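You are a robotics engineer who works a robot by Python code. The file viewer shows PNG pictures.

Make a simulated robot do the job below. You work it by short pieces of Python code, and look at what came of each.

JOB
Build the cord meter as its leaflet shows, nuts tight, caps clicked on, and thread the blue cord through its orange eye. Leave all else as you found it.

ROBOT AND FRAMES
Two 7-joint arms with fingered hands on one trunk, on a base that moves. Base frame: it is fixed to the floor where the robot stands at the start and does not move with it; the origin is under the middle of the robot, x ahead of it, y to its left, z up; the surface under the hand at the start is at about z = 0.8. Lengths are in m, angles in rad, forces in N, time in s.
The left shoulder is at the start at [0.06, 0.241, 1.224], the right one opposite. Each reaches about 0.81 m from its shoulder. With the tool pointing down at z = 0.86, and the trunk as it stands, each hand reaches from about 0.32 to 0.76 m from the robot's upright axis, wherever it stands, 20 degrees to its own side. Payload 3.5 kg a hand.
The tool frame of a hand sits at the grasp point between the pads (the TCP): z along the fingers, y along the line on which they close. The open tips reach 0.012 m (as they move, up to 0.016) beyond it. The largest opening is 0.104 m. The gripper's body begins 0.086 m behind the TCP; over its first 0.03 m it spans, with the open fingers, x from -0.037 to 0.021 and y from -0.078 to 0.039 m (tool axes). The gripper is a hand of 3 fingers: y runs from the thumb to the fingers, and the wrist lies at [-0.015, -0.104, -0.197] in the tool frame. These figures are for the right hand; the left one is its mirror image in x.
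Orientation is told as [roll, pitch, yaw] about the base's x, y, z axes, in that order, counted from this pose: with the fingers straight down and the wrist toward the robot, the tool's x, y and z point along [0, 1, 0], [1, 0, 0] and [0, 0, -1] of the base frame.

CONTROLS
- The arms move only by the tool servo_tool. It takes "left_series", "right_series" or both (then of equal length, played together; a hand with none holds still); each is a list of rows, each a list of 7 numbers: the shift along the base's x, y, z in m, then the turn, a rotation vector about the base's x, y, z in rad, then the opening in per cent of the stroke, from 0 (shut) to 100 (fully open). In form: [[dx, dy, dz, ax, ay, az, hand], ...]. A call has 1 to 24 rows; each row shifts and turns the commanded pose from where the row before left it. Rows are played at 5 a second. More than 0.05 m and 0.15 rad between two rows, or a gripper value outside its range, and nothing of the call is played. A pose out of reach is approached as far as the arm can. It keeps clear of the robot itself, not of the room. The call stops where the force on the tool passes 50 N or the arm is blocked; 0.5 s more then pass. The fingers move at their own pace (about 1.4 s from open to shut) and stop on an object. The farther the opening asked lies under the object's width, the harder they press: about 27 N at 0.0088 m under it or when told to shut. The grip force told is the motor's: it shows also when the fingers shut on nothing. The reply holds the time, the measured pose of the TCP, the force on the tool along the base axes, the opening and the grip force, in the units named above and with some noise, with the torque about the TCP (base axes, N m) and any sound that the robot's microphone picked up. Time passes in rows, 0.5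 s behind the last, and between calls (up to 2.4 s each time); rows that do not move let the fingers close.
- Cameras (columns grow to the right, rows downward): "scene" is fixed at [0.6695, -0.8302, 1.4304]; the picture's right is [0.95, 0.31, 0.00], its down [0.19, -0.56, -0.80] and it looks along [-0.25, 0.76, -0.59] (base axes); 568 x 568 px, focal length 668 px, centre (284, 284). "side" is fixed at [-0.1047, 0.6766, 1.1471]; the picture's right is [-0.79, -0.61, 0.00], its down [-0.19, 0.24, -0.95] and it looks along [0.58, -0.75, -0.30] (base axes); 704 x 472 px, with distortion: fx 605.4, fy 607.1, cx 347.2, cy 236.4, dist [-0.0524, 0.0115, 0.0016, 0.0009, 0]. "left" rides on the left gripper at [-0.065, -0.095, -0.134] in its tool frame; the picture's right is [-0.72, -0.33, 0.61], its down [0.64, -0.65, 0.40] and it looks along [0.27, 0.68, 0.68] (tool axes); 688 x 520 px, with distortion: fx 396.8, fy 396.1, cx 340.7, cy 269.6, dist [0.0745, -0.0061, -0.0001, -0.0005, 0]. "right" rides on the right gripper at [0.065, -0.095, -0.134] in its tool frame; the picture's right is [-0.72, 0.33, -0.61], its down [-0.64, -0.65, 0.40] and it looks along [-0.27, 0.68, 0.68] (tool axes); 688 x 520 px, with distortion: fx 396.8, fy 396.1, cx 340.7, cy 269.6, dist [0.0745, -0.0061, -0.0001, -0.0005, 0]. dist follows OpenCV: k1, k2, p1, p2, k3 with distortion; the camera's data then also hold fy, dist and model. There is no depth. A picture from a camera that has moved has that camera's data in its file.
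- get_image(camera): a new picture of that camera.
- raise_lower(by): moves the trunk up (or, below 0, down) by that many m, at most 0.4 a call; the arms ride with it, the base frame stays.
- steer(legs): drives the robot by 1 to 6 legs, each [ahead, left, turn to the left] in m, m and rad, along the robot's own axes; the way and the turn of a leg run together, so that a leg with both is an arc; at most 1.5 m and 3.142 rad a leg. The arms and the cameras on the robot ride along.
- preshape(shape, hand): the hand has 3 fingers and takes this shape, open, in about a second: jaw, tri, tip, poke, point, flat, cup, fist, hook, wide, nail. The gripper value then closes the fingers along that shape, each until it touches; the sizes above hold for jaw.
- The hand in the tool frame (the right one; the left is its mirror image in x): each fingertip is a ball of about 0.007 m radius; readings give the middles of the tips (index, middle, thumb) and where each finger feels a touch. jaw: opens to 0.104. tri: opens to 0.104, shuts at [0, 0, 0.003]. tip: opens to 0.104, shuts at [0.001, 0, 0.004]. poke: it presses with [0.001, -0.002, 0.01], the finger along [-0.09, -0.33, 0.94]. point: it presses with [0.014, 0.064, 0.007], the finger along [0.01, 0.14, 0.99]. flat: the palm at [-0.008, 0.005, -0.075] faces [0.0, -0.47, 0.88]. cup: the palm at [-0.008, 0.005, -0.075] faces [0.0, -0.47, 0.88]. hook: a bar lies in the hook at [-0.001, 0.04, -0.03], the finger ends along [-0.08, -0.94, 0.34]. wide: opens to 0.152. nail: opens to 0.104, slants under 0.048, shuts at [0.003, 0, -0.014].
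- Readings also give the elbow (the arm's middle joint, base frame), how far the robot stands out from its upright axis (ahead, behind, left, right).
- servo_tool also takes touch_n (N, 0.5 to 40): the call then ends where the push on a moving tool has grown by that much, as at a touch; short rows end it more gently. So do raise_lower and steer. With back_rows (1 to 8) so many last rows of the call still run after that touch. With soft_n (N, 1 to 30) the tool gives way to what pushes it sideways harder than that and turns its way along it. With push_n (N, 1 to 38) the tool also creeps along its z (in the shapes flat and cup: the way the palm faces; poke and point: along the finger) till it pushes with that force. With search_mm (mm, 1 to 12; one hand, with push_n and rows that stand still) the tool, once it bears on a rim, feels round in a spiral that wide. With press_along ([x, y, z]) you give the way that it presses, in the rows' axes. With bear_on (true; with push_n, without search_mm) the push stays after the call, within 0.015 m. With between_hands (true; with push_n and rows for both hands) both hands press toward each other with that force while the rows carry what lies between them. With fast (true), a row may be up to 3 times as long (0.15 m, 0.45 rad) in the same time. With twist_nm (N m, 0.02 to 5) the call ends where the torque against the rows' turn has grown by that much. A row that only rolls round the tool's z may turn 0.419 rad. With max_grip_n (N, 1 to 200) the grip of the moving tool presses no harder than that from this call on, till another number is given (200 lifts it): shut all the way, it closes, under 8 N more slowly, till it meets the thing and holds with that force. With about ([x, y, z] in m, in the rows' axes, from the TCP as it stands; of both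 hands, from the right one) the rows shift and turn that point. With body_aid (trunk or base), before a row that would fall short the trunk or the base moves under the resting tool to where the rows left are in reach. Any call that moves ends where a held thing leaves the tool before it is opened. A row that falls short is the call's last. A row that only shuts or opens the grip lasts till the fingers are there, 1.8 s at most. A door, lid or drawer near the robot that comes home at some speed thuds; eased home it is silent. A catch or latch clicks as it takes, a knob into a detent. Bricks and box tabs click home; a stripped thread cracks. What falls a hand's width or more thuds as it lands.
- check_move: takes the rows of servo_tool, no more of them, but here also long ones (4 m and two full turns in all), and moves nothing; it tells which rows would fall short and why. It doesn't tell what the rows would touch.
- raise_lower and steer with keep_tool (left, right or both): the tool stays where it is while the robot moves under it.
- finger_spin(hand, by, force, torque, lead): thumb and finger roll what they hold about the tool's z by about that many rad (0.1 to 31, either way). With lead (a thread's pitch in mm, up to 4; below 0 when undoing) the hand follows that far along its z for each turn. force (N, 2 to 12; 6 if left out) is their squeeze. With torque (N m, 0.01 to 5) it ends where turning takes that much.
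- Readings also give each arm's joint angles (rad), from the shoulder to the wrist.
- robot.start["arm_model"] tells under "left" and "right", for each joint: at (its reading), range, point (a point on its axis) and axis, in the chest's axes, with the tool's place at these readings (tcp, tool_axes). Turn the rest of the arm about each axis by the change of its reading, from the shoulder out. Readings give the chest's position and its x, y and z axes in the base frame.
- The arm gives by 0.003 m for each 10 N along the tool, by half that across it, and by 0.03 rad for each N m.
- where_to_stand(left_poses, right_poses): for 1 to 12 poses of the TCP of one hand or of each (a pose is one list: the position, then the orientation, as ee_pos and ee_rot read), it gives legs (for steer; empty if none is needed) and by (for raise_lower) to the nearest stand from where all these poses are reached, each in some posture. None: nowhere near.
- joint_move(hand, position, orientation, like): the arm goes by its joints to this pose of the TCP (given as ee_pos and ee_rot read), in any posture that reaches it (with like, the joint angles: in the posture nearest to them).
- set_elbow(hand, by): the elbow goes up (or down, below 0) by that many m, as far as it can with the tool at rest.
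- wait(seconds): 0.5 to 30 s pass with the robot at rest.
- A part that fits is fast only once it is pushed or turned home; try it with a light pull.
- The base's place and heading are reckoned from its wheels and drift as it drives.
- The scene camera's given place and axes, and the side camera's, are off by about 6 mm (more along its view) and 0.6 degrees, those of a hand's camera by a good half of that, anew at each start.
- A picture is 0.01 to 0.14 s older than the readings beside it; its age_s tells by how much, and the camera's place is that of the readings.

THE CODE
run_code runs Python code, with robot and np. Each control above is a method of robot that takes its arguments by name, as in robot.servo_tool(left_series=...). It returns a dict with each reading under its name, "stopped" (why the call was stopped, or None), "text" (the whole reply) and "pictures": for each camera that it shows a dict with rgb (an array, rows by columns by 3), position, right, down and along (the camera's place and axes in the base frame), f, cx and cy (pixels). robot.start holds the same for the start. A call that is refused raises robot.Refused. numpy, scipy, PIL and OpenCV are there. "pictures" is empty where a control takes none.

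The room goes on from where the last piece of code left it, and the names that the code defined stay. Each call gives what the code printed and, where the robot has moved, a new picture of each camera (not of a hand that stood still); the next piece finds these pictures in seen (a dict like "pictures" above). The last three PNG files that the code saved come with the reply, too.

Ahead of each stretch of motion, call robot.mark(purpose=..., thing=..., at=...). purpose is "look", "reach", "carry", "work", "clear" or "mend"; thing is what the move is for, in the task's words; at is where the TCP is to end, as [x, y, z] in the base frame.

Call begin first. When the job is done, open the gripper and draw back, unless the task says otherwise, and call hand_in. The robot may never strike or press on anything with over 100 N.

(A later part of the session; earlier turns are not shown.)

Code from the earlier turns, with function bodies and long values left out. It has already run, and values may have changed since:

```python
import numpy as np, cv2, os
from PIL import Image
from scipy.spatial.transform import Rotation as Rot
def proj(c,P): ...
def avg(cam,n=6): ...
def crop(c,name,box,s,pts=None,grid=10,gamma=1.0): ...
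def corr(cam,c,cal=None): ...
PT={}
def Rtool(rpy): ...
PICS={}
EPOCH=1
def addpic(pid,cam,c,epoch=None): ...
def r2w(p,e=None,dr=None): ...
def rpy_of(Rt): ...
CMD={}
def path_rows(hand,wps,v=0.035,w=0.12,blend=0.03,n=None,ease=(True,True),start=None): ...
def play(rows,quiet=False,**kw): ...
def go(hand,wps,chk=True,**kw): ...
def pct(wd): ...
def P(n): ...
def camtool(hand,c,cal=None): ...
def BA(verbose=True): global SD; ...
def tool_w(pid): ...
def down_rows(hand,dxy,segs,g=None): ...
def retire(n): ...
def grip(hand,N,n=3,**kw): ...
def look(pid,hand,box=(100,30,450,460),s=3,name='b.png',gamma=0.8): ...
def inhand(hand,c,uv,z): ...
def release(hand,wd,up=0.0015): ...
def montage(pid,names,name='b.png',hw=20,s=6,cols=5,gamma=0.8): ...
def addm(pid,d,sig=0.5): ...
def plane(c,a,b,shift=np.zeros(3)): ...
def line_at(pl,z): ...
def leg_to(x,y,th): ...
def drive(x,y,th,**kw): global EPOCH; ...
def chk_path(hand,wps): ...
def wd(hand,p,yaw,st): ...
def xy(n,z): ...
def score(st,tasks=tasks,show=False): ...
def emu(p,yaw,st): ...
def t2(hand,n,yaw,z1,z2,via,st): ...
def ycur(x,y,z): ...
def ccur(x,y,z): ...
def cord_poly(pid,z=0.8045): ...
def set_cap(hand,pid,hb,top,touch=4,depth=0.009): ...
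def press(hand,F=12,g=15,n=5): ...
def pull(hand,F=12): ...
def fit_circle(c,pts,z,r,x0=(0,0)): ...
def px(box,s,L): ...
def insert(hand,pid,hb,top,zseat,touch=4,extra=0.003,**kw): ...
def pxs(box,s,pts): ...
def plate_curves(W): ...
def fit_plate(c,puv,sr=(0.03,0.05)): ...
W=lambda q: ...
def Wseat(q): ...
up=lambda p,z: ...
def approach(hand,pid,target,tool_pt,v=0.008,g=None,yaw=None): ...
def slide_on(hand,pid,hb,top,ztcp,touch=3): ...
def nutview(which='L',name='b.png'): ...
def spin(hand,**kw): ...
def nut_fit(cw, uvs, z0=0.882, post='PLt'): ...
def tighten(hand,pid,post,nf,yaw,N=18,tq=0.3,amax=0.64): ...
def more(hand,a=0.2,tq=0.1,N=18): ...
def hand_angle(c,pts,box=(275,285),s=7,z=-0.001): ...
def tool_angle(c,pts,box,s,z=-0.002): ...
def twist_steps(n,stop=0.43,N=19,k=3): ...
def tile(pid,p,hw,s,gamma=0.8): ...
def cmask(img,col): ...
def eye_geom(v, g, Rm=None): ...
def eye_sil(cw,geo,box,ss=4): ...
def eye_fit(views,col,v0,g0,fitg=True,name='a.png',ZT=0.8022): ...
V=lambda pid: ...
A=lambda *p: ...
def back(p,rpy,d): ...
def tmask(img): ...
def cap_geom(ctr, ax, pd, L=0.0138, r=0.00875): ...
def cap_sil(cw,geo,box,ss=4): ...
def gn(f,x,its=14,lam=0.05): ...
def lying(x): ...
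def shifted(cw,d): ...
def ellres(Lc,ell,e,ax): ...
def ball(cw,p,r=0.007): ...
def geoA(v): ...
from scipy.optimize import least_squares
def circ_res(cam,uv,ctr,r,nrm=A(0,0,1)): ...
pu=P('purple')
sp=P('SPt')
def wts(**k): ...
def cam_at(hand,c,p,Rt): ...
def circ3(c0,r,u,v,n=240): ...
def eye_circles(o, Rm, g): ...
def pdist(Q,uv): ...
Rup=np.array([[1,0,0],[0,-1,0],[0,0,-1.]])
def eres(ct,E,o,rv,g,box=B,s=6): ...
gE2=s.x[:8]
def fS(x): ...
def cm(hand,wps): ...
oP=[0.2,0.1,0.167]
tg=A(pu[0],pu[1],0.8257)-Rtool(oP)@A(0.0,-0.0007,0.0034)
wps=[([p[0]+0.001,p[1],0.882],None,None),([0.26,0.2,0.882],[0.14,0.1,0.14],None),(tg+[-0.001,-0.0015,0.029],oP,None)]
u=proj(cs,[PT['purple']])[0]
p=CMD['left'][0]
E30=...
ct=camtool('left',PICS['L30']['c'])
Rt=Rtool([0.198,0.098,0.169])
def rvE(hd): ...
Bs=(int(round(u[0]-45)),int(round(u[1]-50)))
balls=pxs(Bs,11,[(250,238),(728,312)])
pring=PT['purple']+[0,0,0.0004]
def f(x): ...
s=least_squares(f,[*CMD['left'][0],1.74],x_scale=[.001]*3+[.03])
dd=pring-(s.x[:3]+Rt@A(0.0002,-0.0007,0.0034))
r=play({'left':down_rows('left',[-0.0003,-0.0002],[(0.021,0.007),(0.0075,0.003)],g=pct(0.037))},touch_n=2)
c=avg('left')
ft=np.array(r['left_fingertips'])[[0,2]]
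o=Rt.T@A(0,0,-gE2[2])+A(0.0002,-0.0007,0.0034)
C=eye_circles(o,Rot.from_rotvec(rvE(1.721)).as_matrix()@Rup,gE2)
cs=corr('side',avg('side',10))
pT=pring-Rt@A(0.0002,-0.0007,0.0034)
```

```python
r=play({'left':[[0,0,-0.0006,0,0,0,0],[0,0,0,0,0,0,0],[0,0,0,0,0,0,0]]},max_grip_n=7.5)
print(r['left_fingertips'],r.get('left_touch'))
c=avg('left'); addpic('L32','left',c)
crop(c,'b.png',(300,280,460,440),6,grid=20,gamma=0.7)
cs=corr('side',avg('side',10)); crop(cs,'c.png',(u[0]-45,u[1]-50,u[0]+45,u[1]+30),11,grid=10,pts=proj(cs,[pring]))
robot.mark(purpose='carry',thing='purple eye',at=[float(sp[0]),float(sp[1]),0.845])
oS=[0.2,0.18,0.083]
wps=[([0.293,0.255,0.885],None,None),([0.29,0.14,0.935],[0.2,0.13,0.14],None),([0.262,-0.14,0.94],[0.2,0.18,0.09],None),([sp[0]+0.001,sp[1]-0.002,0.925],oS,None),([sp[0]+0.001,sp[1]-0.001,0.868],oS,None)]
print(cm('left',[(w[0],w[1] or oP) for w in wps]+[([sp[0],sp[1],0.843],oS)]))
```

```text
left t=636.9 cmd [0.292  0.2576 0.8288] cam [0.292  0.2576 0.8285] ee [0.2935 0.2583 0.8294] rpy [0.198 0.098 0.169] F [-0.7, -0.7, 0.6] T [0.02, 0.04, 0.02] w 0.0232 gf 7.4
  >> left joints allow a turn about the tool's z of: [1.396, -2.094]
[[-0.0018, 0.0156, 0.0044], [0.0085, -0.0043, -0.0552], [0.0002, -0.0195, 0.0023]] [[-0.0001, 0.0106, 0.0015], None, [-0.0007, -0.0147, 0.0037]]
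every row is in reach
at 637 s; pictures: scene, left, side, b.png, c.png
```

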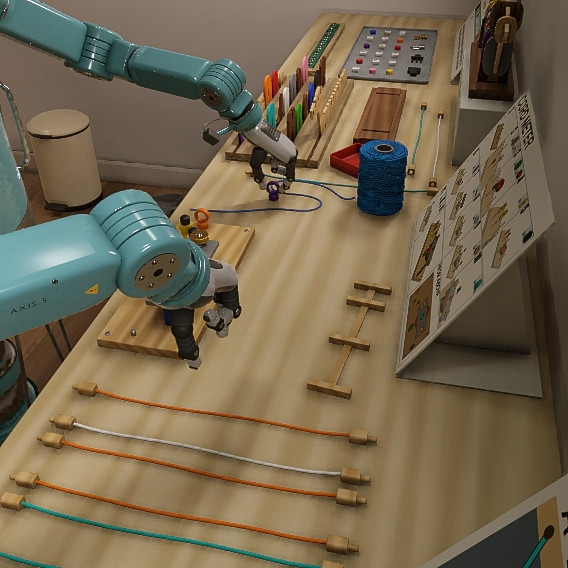

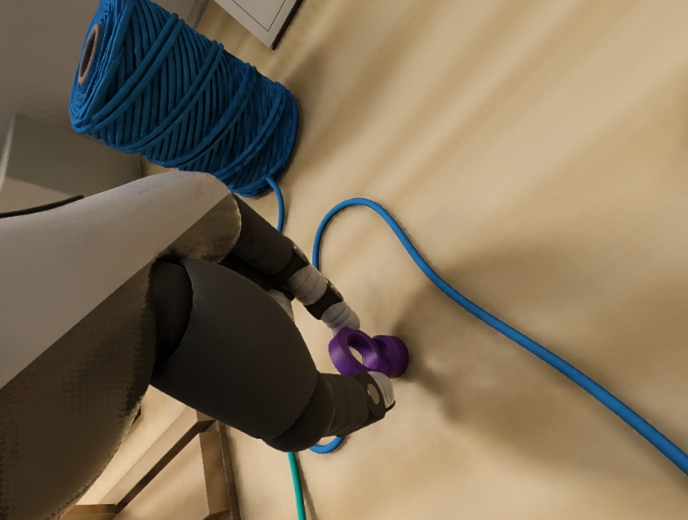

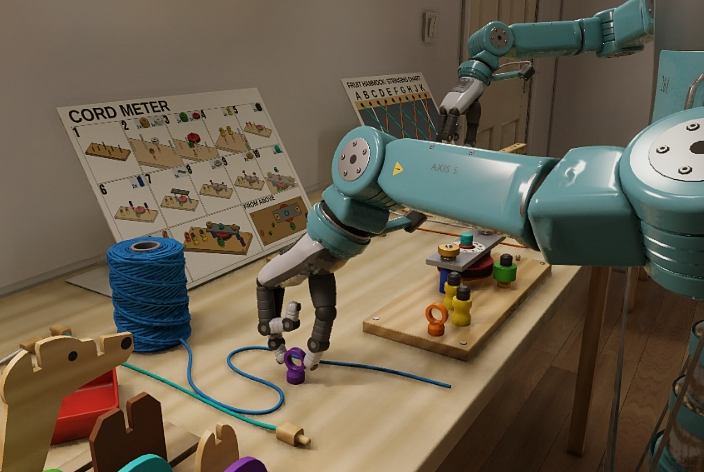

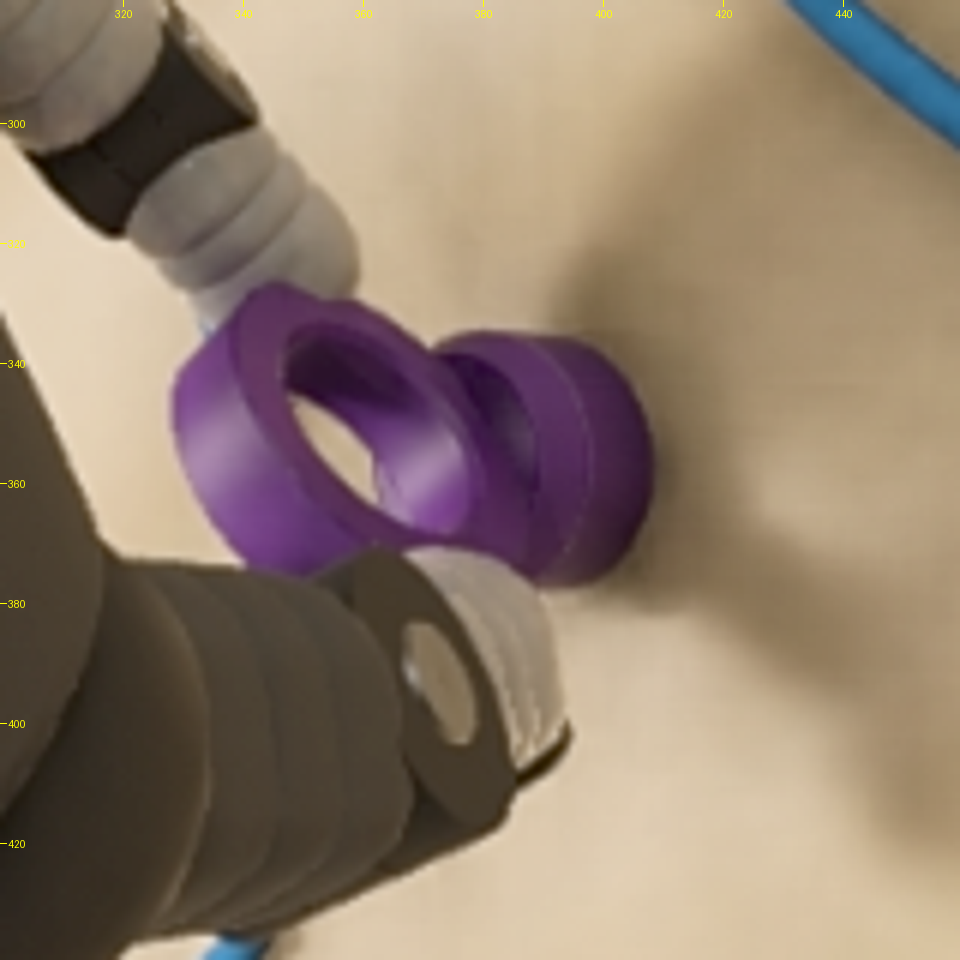

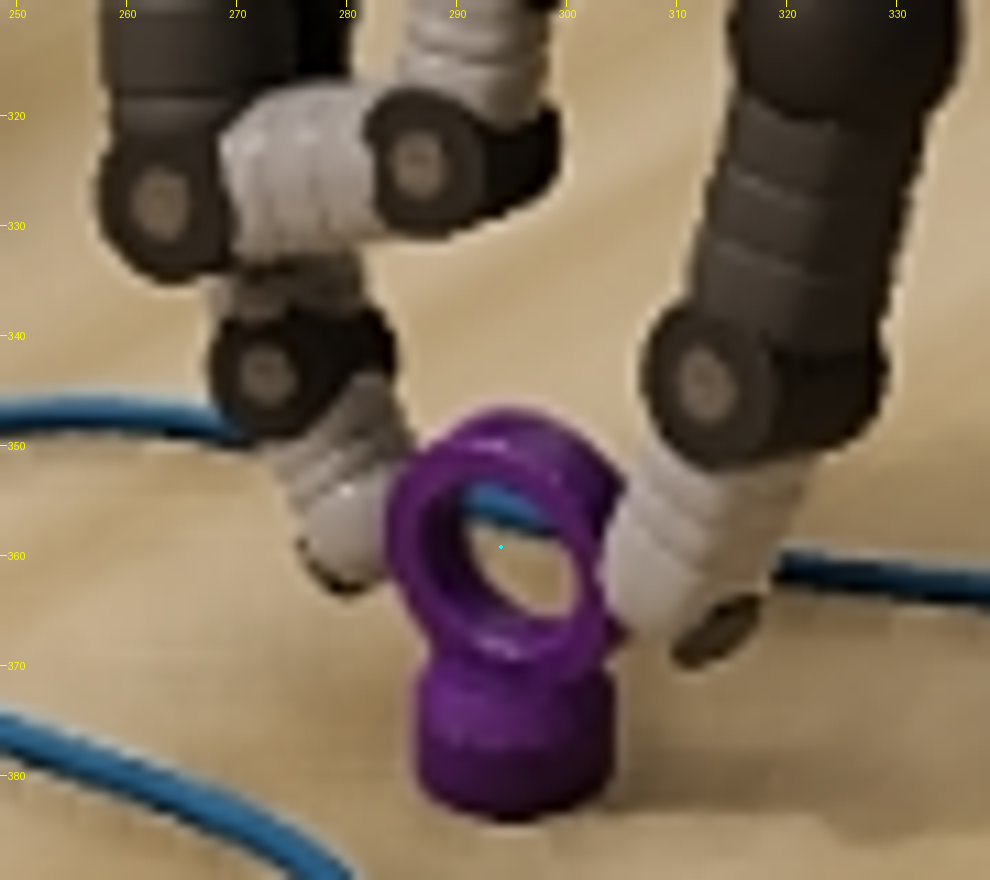

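```python
oS=[0.2,0.155,0.075]
wps=[([0.293,0.255,0.885],None,None),([0.29,0.12,0.935],[0.2,0.13,0.14],None),([0.258,-0.16,0.938],[0.2,0.155,0.085],None),([sp[0]+0.001,sp[1]-0.003,0.915],oS,None),([sp[0]+0.001,sp[1]-0.001,0.866],oS,None)]
rows=path_rows('left',wps,v=0.028,blend=0.02); print(len(rows))
r=go('left',wps,v=0.028,blend=0.02,max_grip_n=7.5)
print(r['left_fingertips'],r.get('left_touch'))
c=look('L33','left',(0,0,688,520),2,'a.png')
crop(c,'b.png',(300,280,460,440),6,grid=20,gamma=0.7)
addpic('C33','scene',avg('scene',12)); cn=corr('scene',PICS['C33']['c']); u=proj(cn,[PT['SPt']])[0]
crop(cn,'c.png',(u[0]-40,u[1]-60,u[0]+45,u[1]+20),12,grid=10,pts=proj(cn,[PT['SPt']+[0,0,z] for z in(0,0.014,0.038)]),gamma=0.7)
```

```text
23
left t=641.9 cmd [ 0.239  -0.2079  0.866 ] cam [ 0.2404 -0.2076  0.8654] ee [ 0.2402 -0.2073  0.867 ] rpy [0.197 0.153 0.075] F [0.1, 0.6, 0.7] T [-0.03, -0.02, 0.01] w 0.0232 gf 7.9
  >> left joints allow a turn about the tool's z of: [2.094, -0.349]
[[-0.0002, 0.0166, 0.0036], [0.0091, -0.0038, -0.0589], [-0.0011, -0.0196, 0.003]] [[0.0, 0.0119, 0.0034], None, [-0.0007, -0.0138, 0.0036]]
{'bFL': [276, 993], 'lBL': [299, 391], 'lBR': [406, 175], 'lTL': [194, 333], 'lTR': [291, 96], 'scFL': [289, 1003], 'Gb': [609, 1016], 'PLb': [451, 928], 'PLt': [251, 973], 'PRb': [671, 683], 'PRt': [481, 673], 'SPb': [833, 715], 'SPt': [817, 714], 'Wb': [542, 827], 'Wt': [424, 842], 'bFR': [716, 442], 'scFR': [705, 495], 'scNR': [946, 838], 'bNR': [1024, 837], 'orange': [241, 774], 'hub': [377, 848]}
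at 642 s; pictures: scene, left, side, a.png, b.png, c.png
```

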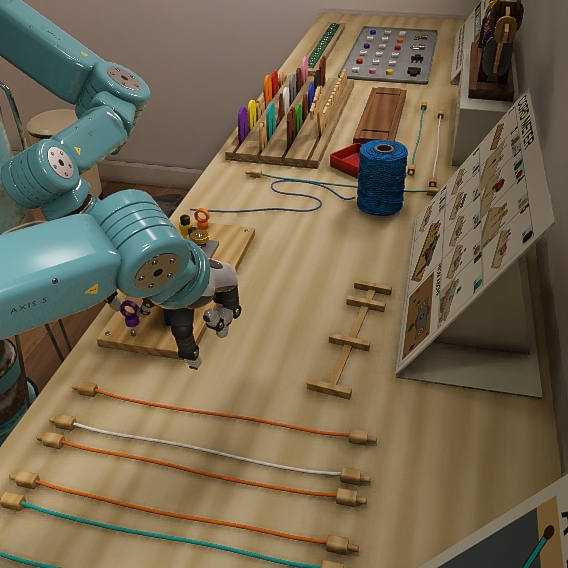

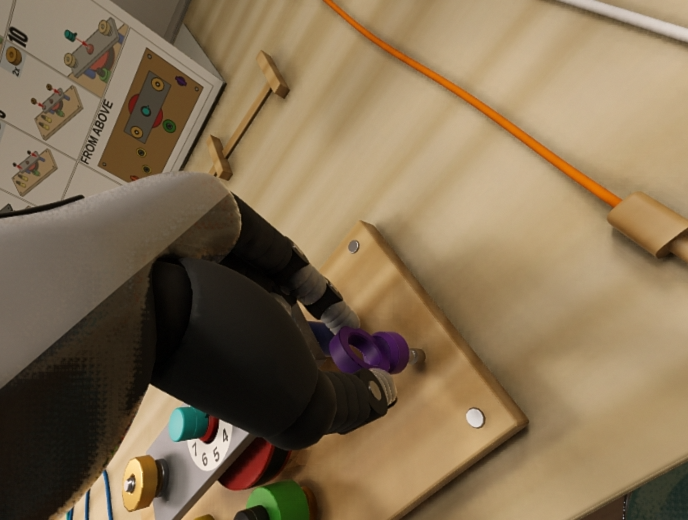

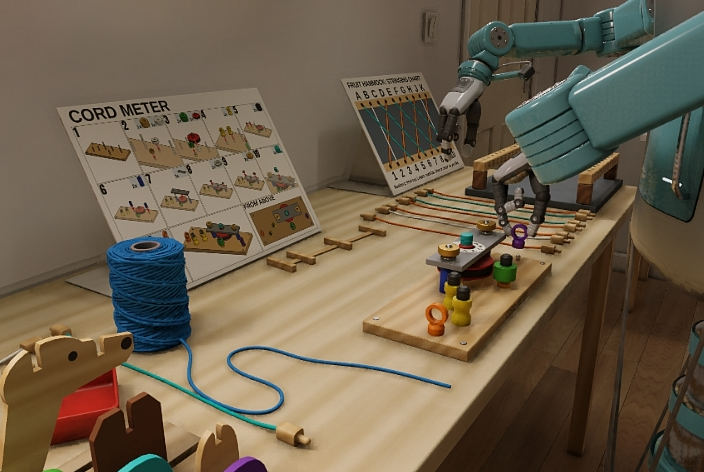

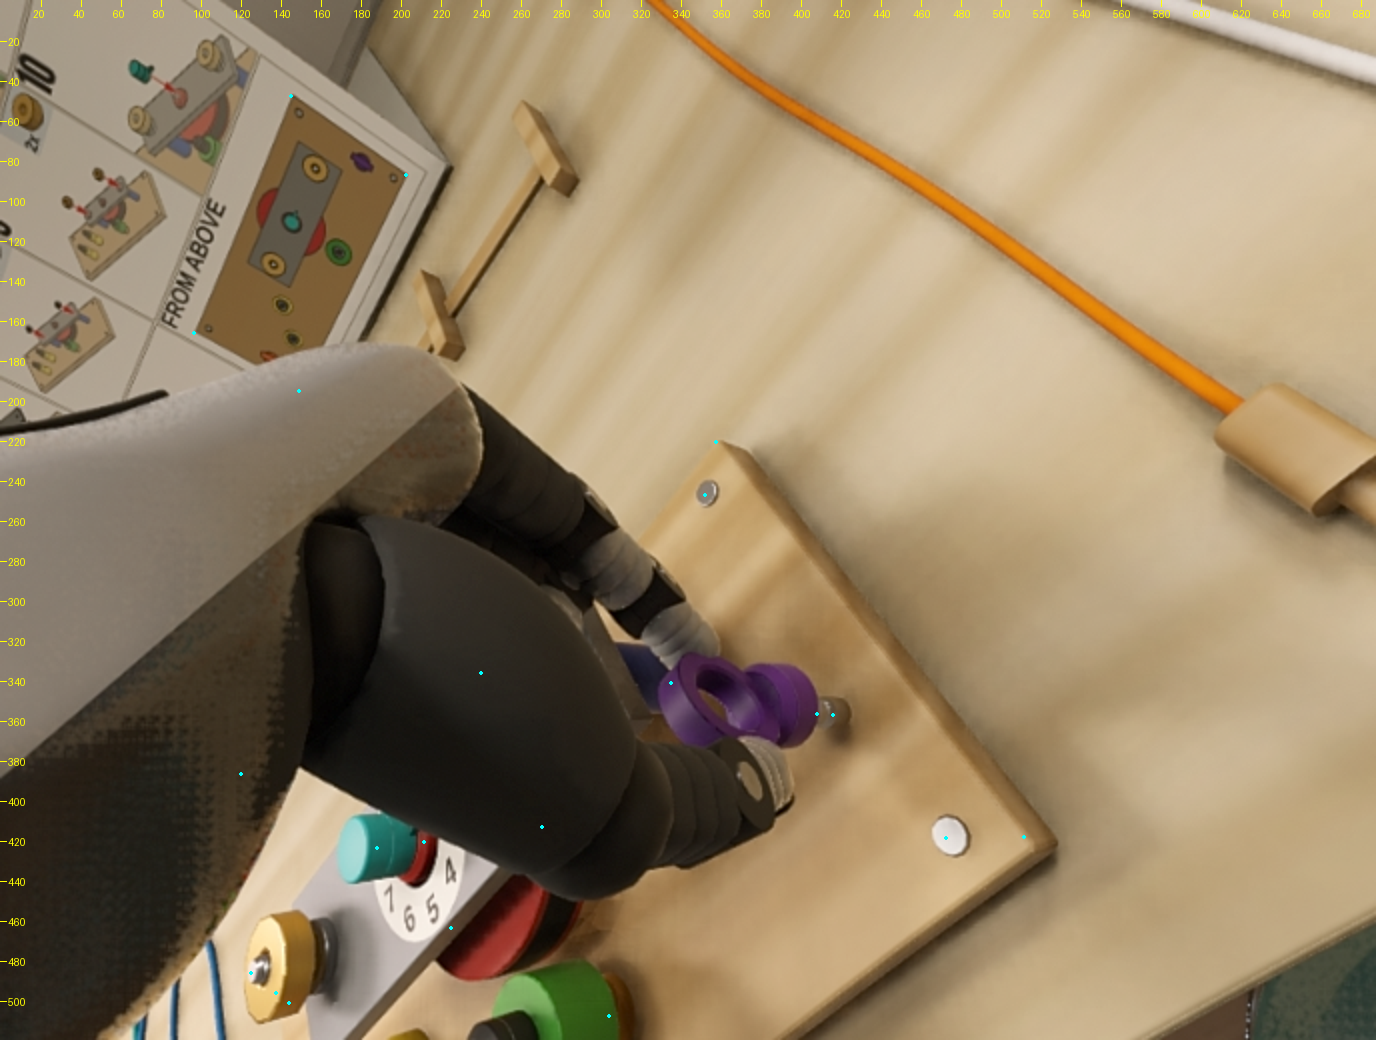

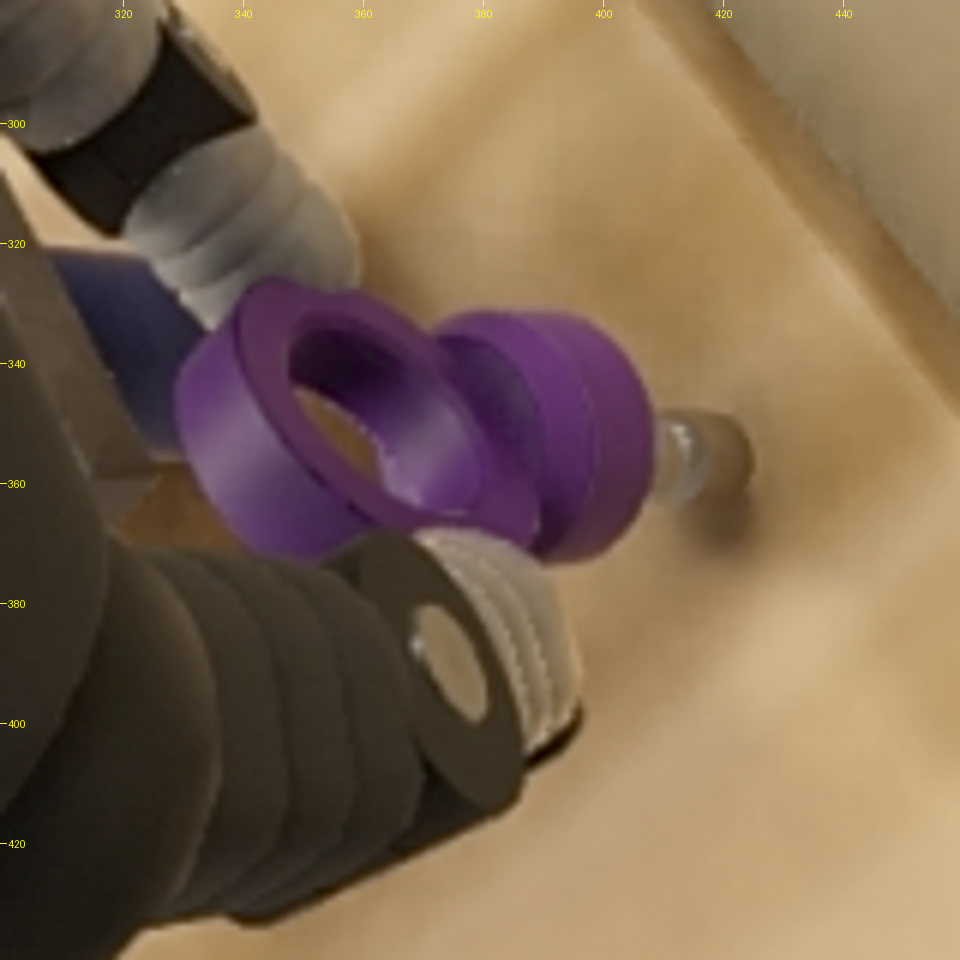

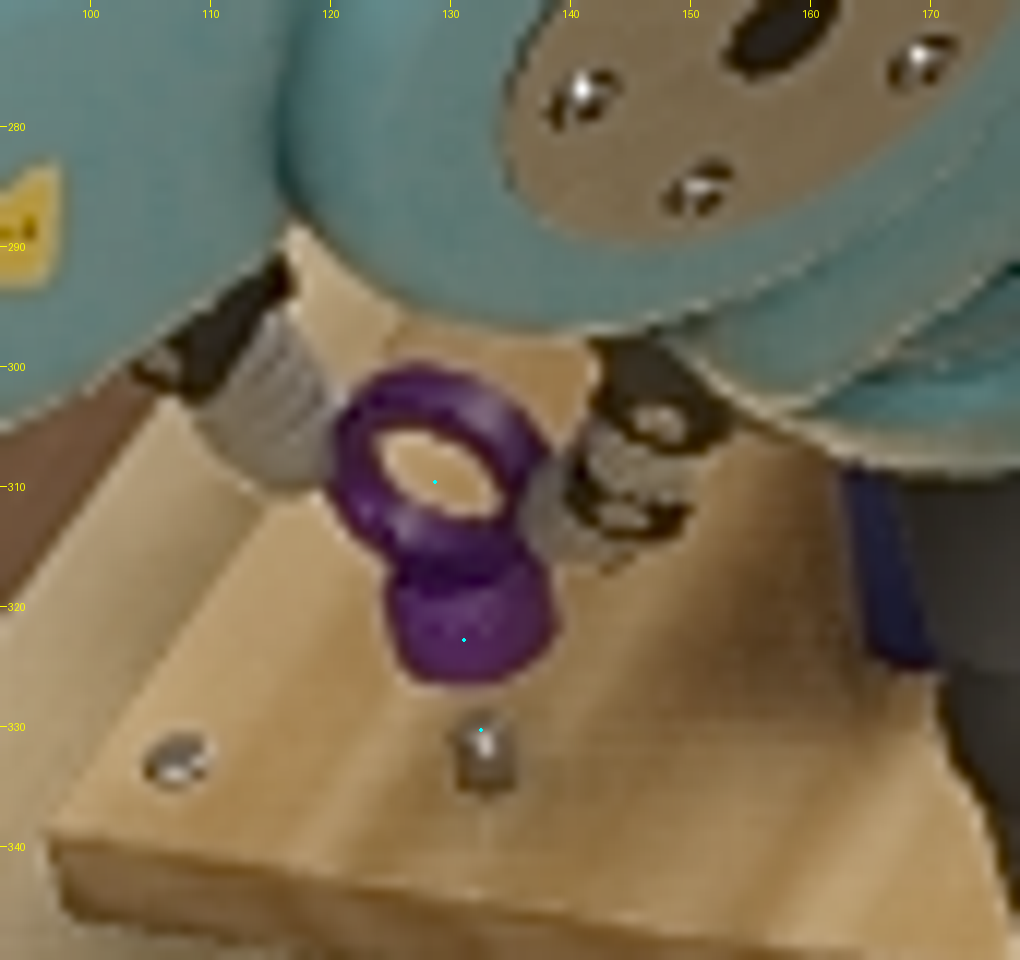

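```python
montage('L33',['scFR','scNR','PLt','SPt','lTL','lBR','lTR'],'a.png',hw=20,s=6,cols=4)
E33=dict(fo=[(275,278),(245,295),(238,335),(255,395),(295,455),(350,505),(538,520),(522,465),(490,410),(440,345),(400,313)],
 fi=[(325,315),(295,335),(290,370),(312,425),(360,475),(410,505),(475,503),(483,470),(460,405),(420,358),(370,323)],bo=[(175,400),(183,445),(210,495),(250,547)],
 bb=[(585,322),(625,360),(650,415),(655,460),(640,515),(605,552)],ct=[(455,337),(495,350),(525,385),(540,440),(538,480)])
ct=camtool('left',PICS['L33']['c'])
def ringc(x): return x[:3]+gE2[2]*(Rot.from_rotvec(x[3:]).as_matrix()@Rup)[:,2]
s2=least_squares(lambda x:np.r_[eres(ct,E33,x[:3],x[3:],gE2)/0.6,(ringc(x)-A(0,-0.001,0.003))/A(0.002,0.0007,0.001)],[-0.004,0.003,0.026,-0.15,-0.2,0],x_scale=[.001]*3+[.03]*3); print(s2.x,ringc(s2.x),np.std(s2.fun),np.sqrt(np.diag(np.linalg.inv(s2.jac.T@s2.jac))))
C=eye_circles(s2.x[:3],Rot.from_rotvec(s2.x[3:]).as_matrix()@Rup,gE2)
crop(PICS['L33']['c'],'b.png',(315,310,425,400),9,gamma=0.7,pts=np.concatenate([proj(ct,v[::5]) for k,v in C.items() if k in('fo','fi','bo','bb','ct')]))
addpic('S33','side',avg('side',12)); cs=corr('side',PICS['S33']['c']); us=proj(cs,[PT['SPt']])[0]; print(us)
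crop(cs,'c.png',(us[0]-30,us[1]-55,us[0]+30,us[1]+15),14,grid=10,pts=proj(cs,[PT['SPt']+[0,0,z] for z in(0,0.014,0.038)]),gamma=0.7)
```

```text
[-0.0042  0.004   0.0267 -0.2062 -0.1847 -0.0294] [ 0.0001 -0.0009  0.0037] 0.7808961418276888 [0.0002 0.0004 0.0006 0.0108 0.0071 0.0122]
[517.8327 254.9739]
at 642 s; pictures: a.png, b.png, c.png
```

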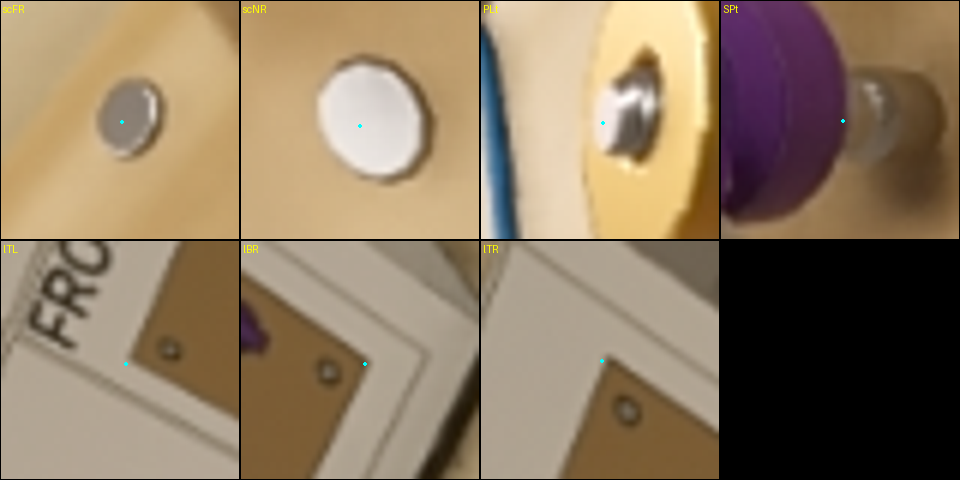

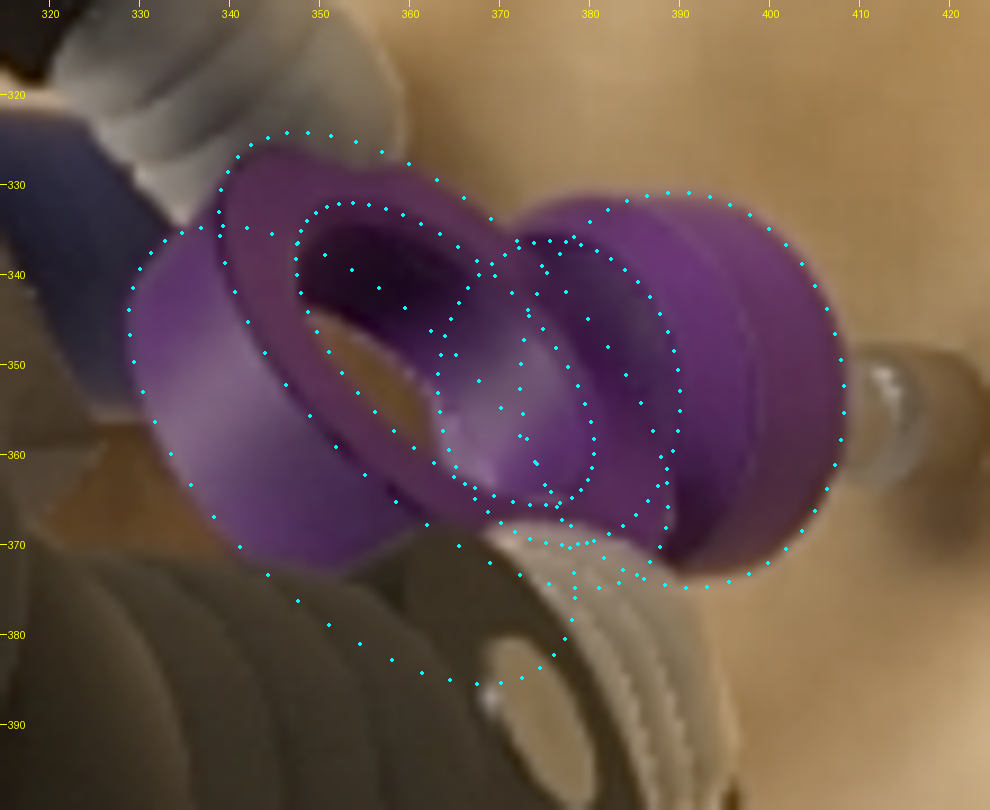

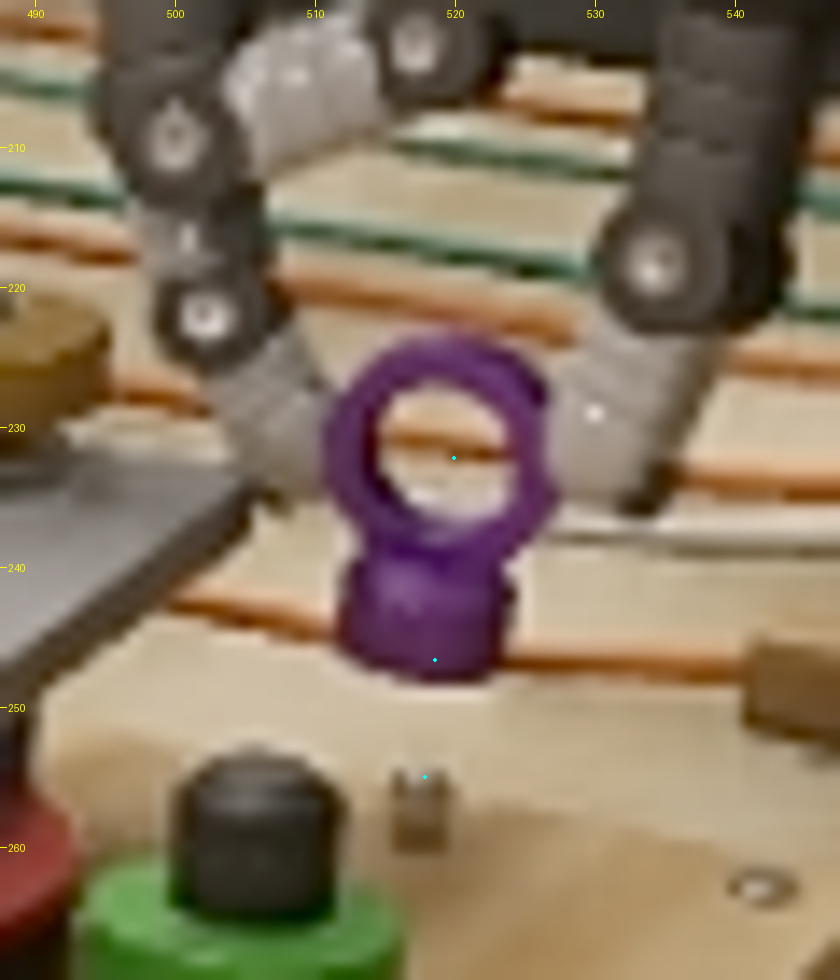

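```python
addm('L33',dict(scFR=(128,117),scNR=(372,119),lTL=(129,358),lBR=(369,362),lTR=(606,353)))
addm('L33',dict(PLt=(607,122),SPt=(858,118)),sig=0.8)
BA()
pw,Rw=tool_w('L33'); print(pw,rpy_of(Rw),PT['SPt'])
hbP=A(-0.0044,0.0034,0.0262)
b=pw+Rw@hbP; print('shift',PT['SPt']-b, 'scene',(proj(cn,[b])[0]-A(93,270)+.5)*12,'side',(proj(corr('side',PICS['S33']['c']),[b])[0]-A(488,200)+.5)*14)
oS=[0.192,0.182,0.08]; dR=Rtool(oS)@CMD['left'][1].T
d=PT['SPt']+[0,0,0.0035]-(pw+dR@Rw@hbP); print(d)
assert np.linalg.norm(d[:2])<0.005
r=go('left',[(CMD['left'][0]+d,oS,None)],n=4,max_grip_n=7.5,touch_n=3)
c=look('L34','left',(300,280,460,440),6,'b.png',gamma=0.7)
montage('L34',['scFR','scNR','PLt','lTL','lBR','lTR'],'a.png',hw=20,s=6,cols=3)
cn=corr('scene',avg('scene',12)); u=proj(cn,[PT['SPt']])[0]; cs=corr('side',avg('side',12)); us=proj(cs,[PT['SPt']])[0]
im=Image.new('RGB',(1400,840))
im.paste(crop(cn,None,(u[0]-25,u[1]-42,u[0]+25,u[1]+18),14,grid=10,pts=proj(cn,[PT['SPt']+[0,0,z] for z in(0,0.0035,0.0275)]),gamma=0.7),(0,0))
im.paste(crop(cs,None,(us[0]-25,us[1]-42,us[0]+25,us[1]+18),14,grid=10,pts=proj(cs,[PT['SPt']+[0,0,z] for z in(0,0.0035,0.0275)]),gamma=0.7),(700,0)); im.save('c.png')
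```

```text
left [-0.0019 -0.0015  0.0021  0.0052 -0.0046  0.0005] +- [0.0004 0.0003 0.0005 0.0009 0.0009 0.0009]
right [-0.0032  0.0036  0.0054  0.0036 -0.0006  0.004 ] +- [0.0003 0.0003 0.0004 0.0007 0.0007 0.0007]
drift [-0.0006 -0.002  -0.0003] +- [0.0008 0.0009 0.0011] rms 0.54 []
[ 0.2399 -0.2088  0.8655] [0.1966 0.1525 0.0751] [ 0.2373 -0.2089  0.8247]
shift [-0.0018 -0.0009 -0.014 ] scene [482.0076 639.0201] side [416.7929 659.3672]
[-0.0011 -0.0006 -0.0105]
left t=643.1 cmd [ 0.2378 -0.2085  0.8555] cam [ 0.2379 -0.2075  0.8538] ee [ 0.2398 -0.2073  0.8552] rpy [0.191 0.178 0.084] F [-0.2, 0.1, 0.0] T [0.01, 0.02, 0.02] w 0.0244 gf 7.5
  >> left joints allow a turn about the tool's z of: [2.094, -0.175]
{'PRb': [111, 331], 'SPb': [603, 427], 'SPt': [552, 426], 'scNR': [941, 806]}
at 643 s; pictures: scene, left, side, b.png, a.png, c.png
```

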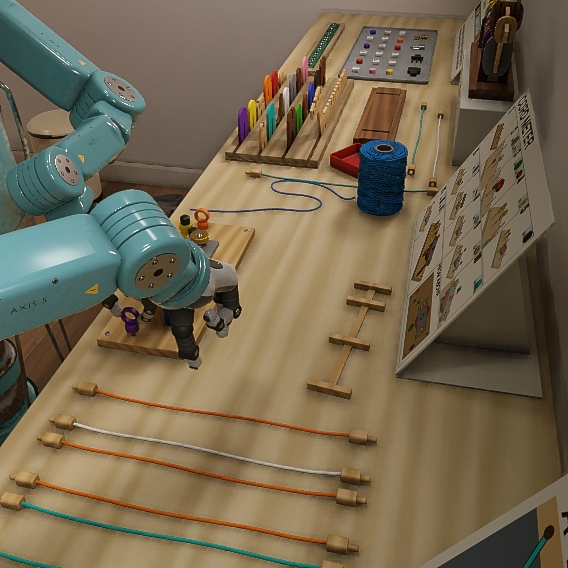

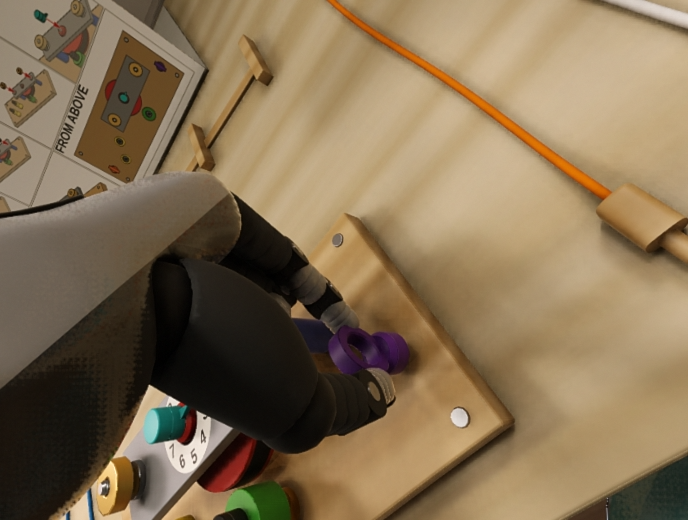

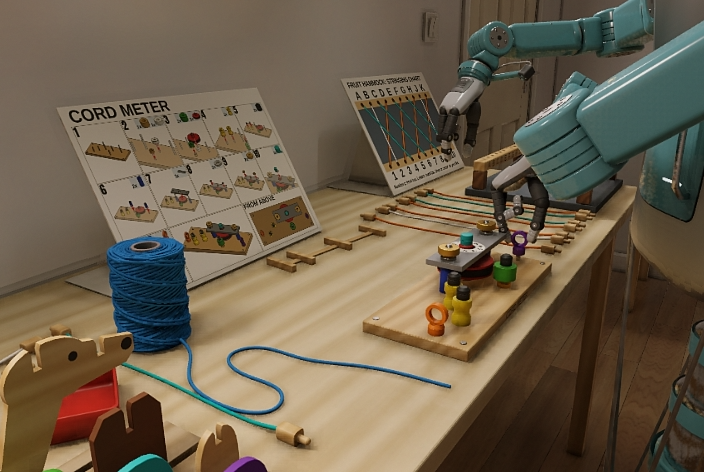

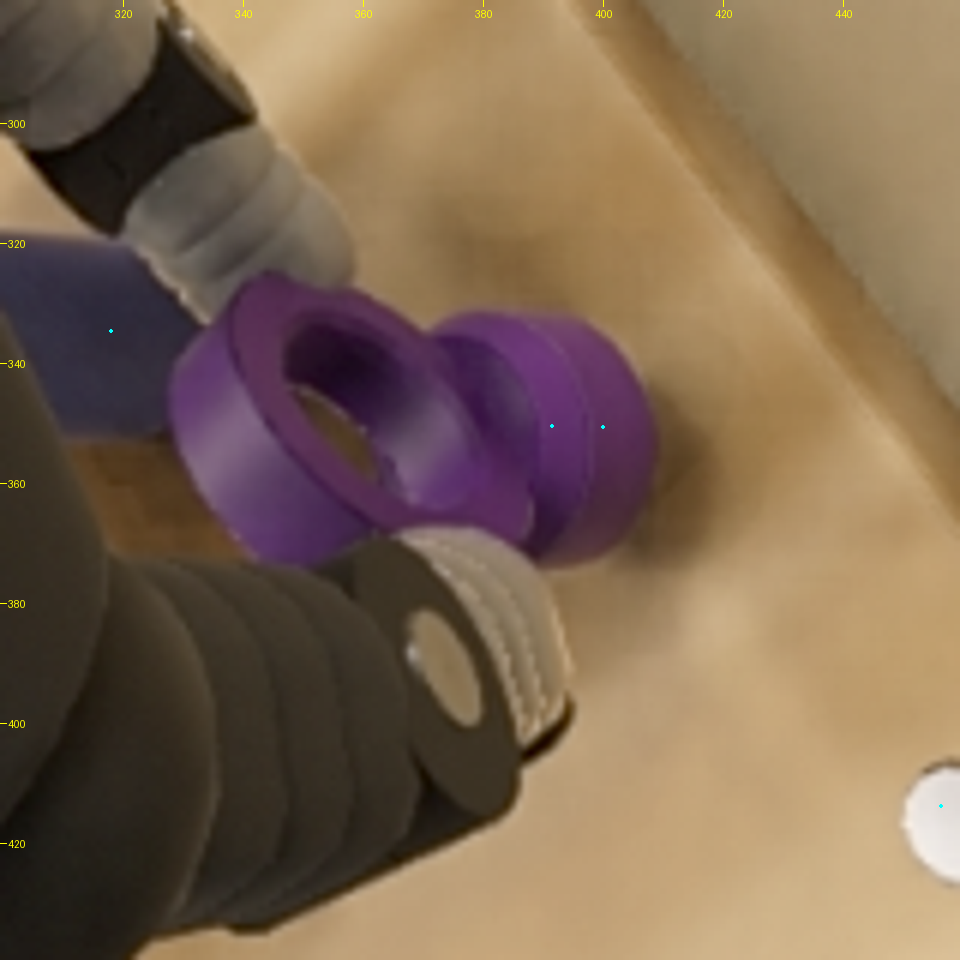

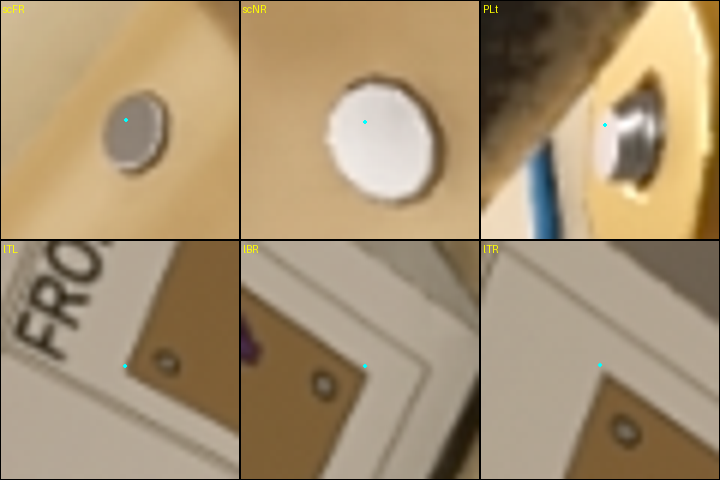

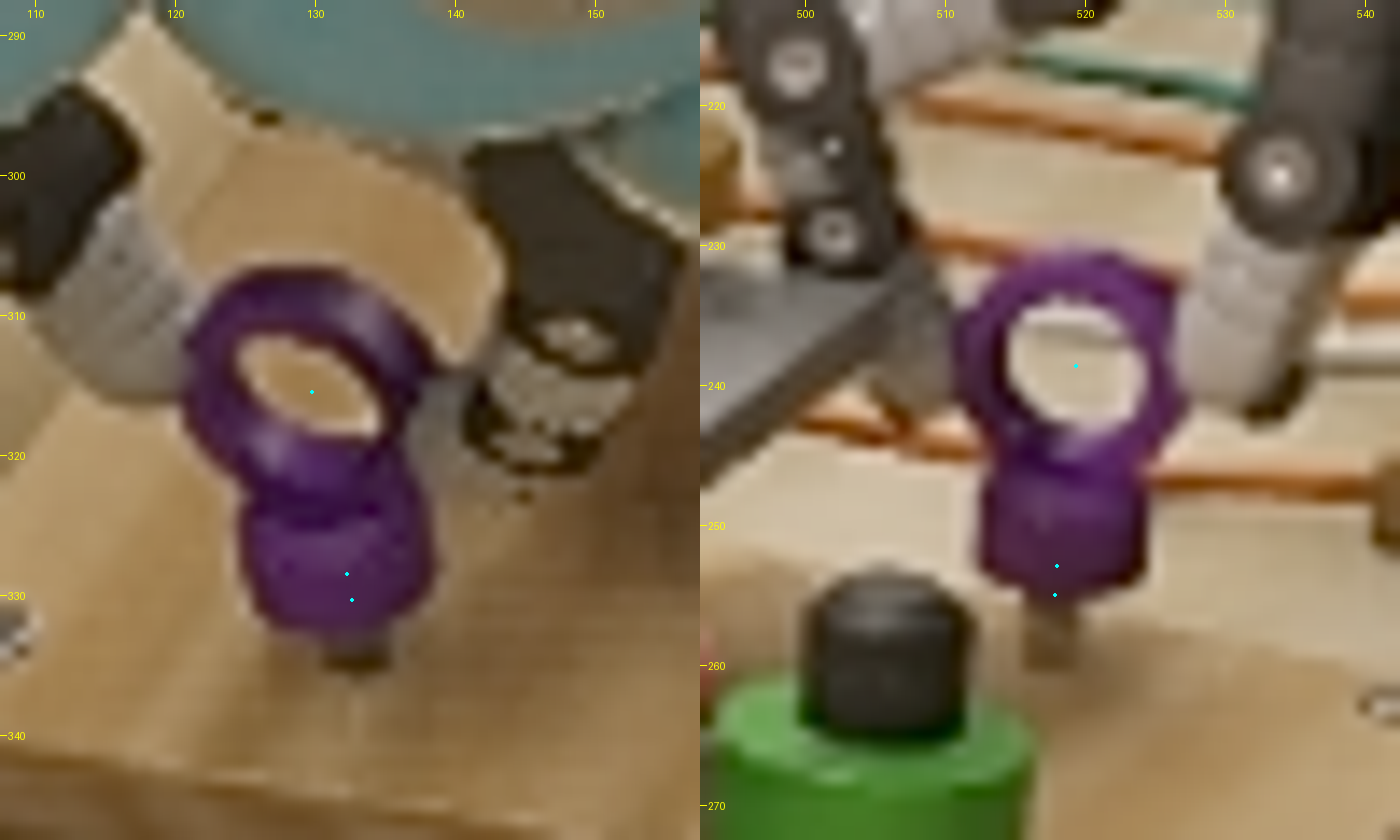

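```python
addm('L34',dict(scFR=(134,131),scNR=(383,140),lTL=(125,371),lBR=(367,374),lTR=(603,371)))
addm('L34',dict(PLt=(606,140)),sig=0.8)
BA(False)
pw,Rw=tool_w('L34'); d=PT['SPt']-(pw+Rw@hbP); print(pw,rpy_of(Rw),d)
robot.mark(purpose='work',thing='purple eye',at=[float(sp[0]),float(sp[1]),0.844])
dxy=(d[:2]+A(0.0009,0.0))/2; print(dxy)
assert np.linalg.norm(dxy)<0.002
r=play({'left':down_rows('left',dxy,[(0.002,0.001),(0.012,0.001)])},touch_n=4,max_grip_n=9)
print(r['left_fingertips'],r.get('left_touch'))
c=avg('left',3); crop(c,'b.png',(300,280,460,440),6,grid=20,gamma=0.7)
def two(pt,zs,name='c.png'):
    cn=corr('scene',avg('scene',10)); u=proj(cn,[pt])[0]; cs=corr('side',avg('side',10)); us=proj(cs,[pt])[0]
    im=Image.new('RGB',(1400,840))
    im.paste(crop(cn,None,(u[0]-25,u[1]-42,u[0]+25,u[1]+18),14,grid=10,pts=proj(cn,[pt+[0,0,z] for z in zs]),gamma=0.7),(0,0))
    im.paste(crop(cs,None,(us[0]-25,us[1]-42,us[0]+25,us[1]+18),14,grid=10,pts=proj(cs,[pt+[0,0,z] for z in zs]),gamma=0.7),(700,0)); im.save(name)
two(PT['SPt'],(-0.0068,0.017))
```

```text
[ 0.2388 -0.2094  0.8539] [0.191  0.1777 0.0827] [-0.     -0.0001 -0.0025]
[ 0.0004 -0.0001]
left t=646.6 cmd [ 0.2383 -0.2086  0.8415] cam [ 0.2383 -0.2079  0.8435] ee [ 0.24   -0.2075  0.8443] rpy [0.189 0.18  0.083] F [-0.3, 0.9, 1.3] T [0.0, -0.01, 0.02] w 0.0211 gf 9.2
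STOPPED: stopped in row 14 (left hand): the force on the tool changed by as much as was asked; the commanded pose now lies on the row's line, as far along as the tool got
  >> left joints allow a turn about the tool's z of: [2.094, -0.175] | heard: snap | stopped in row 14 (left hand): the force on the tool changed by as much as was asked; the commanded pose now lies on the row's line, as far along as the tool got
[[-0.0017, 0.0156, 0.0031], [0.0091, -0.0038, -0.0589], [0.0004, -0.0187, 0.0033]] [[0.0002, 0.0123, 0.0028], None, [0.0005, -0.0143, 0.0042]]
at 647 s; pictures: scene, left, side, b.png, c.png
```

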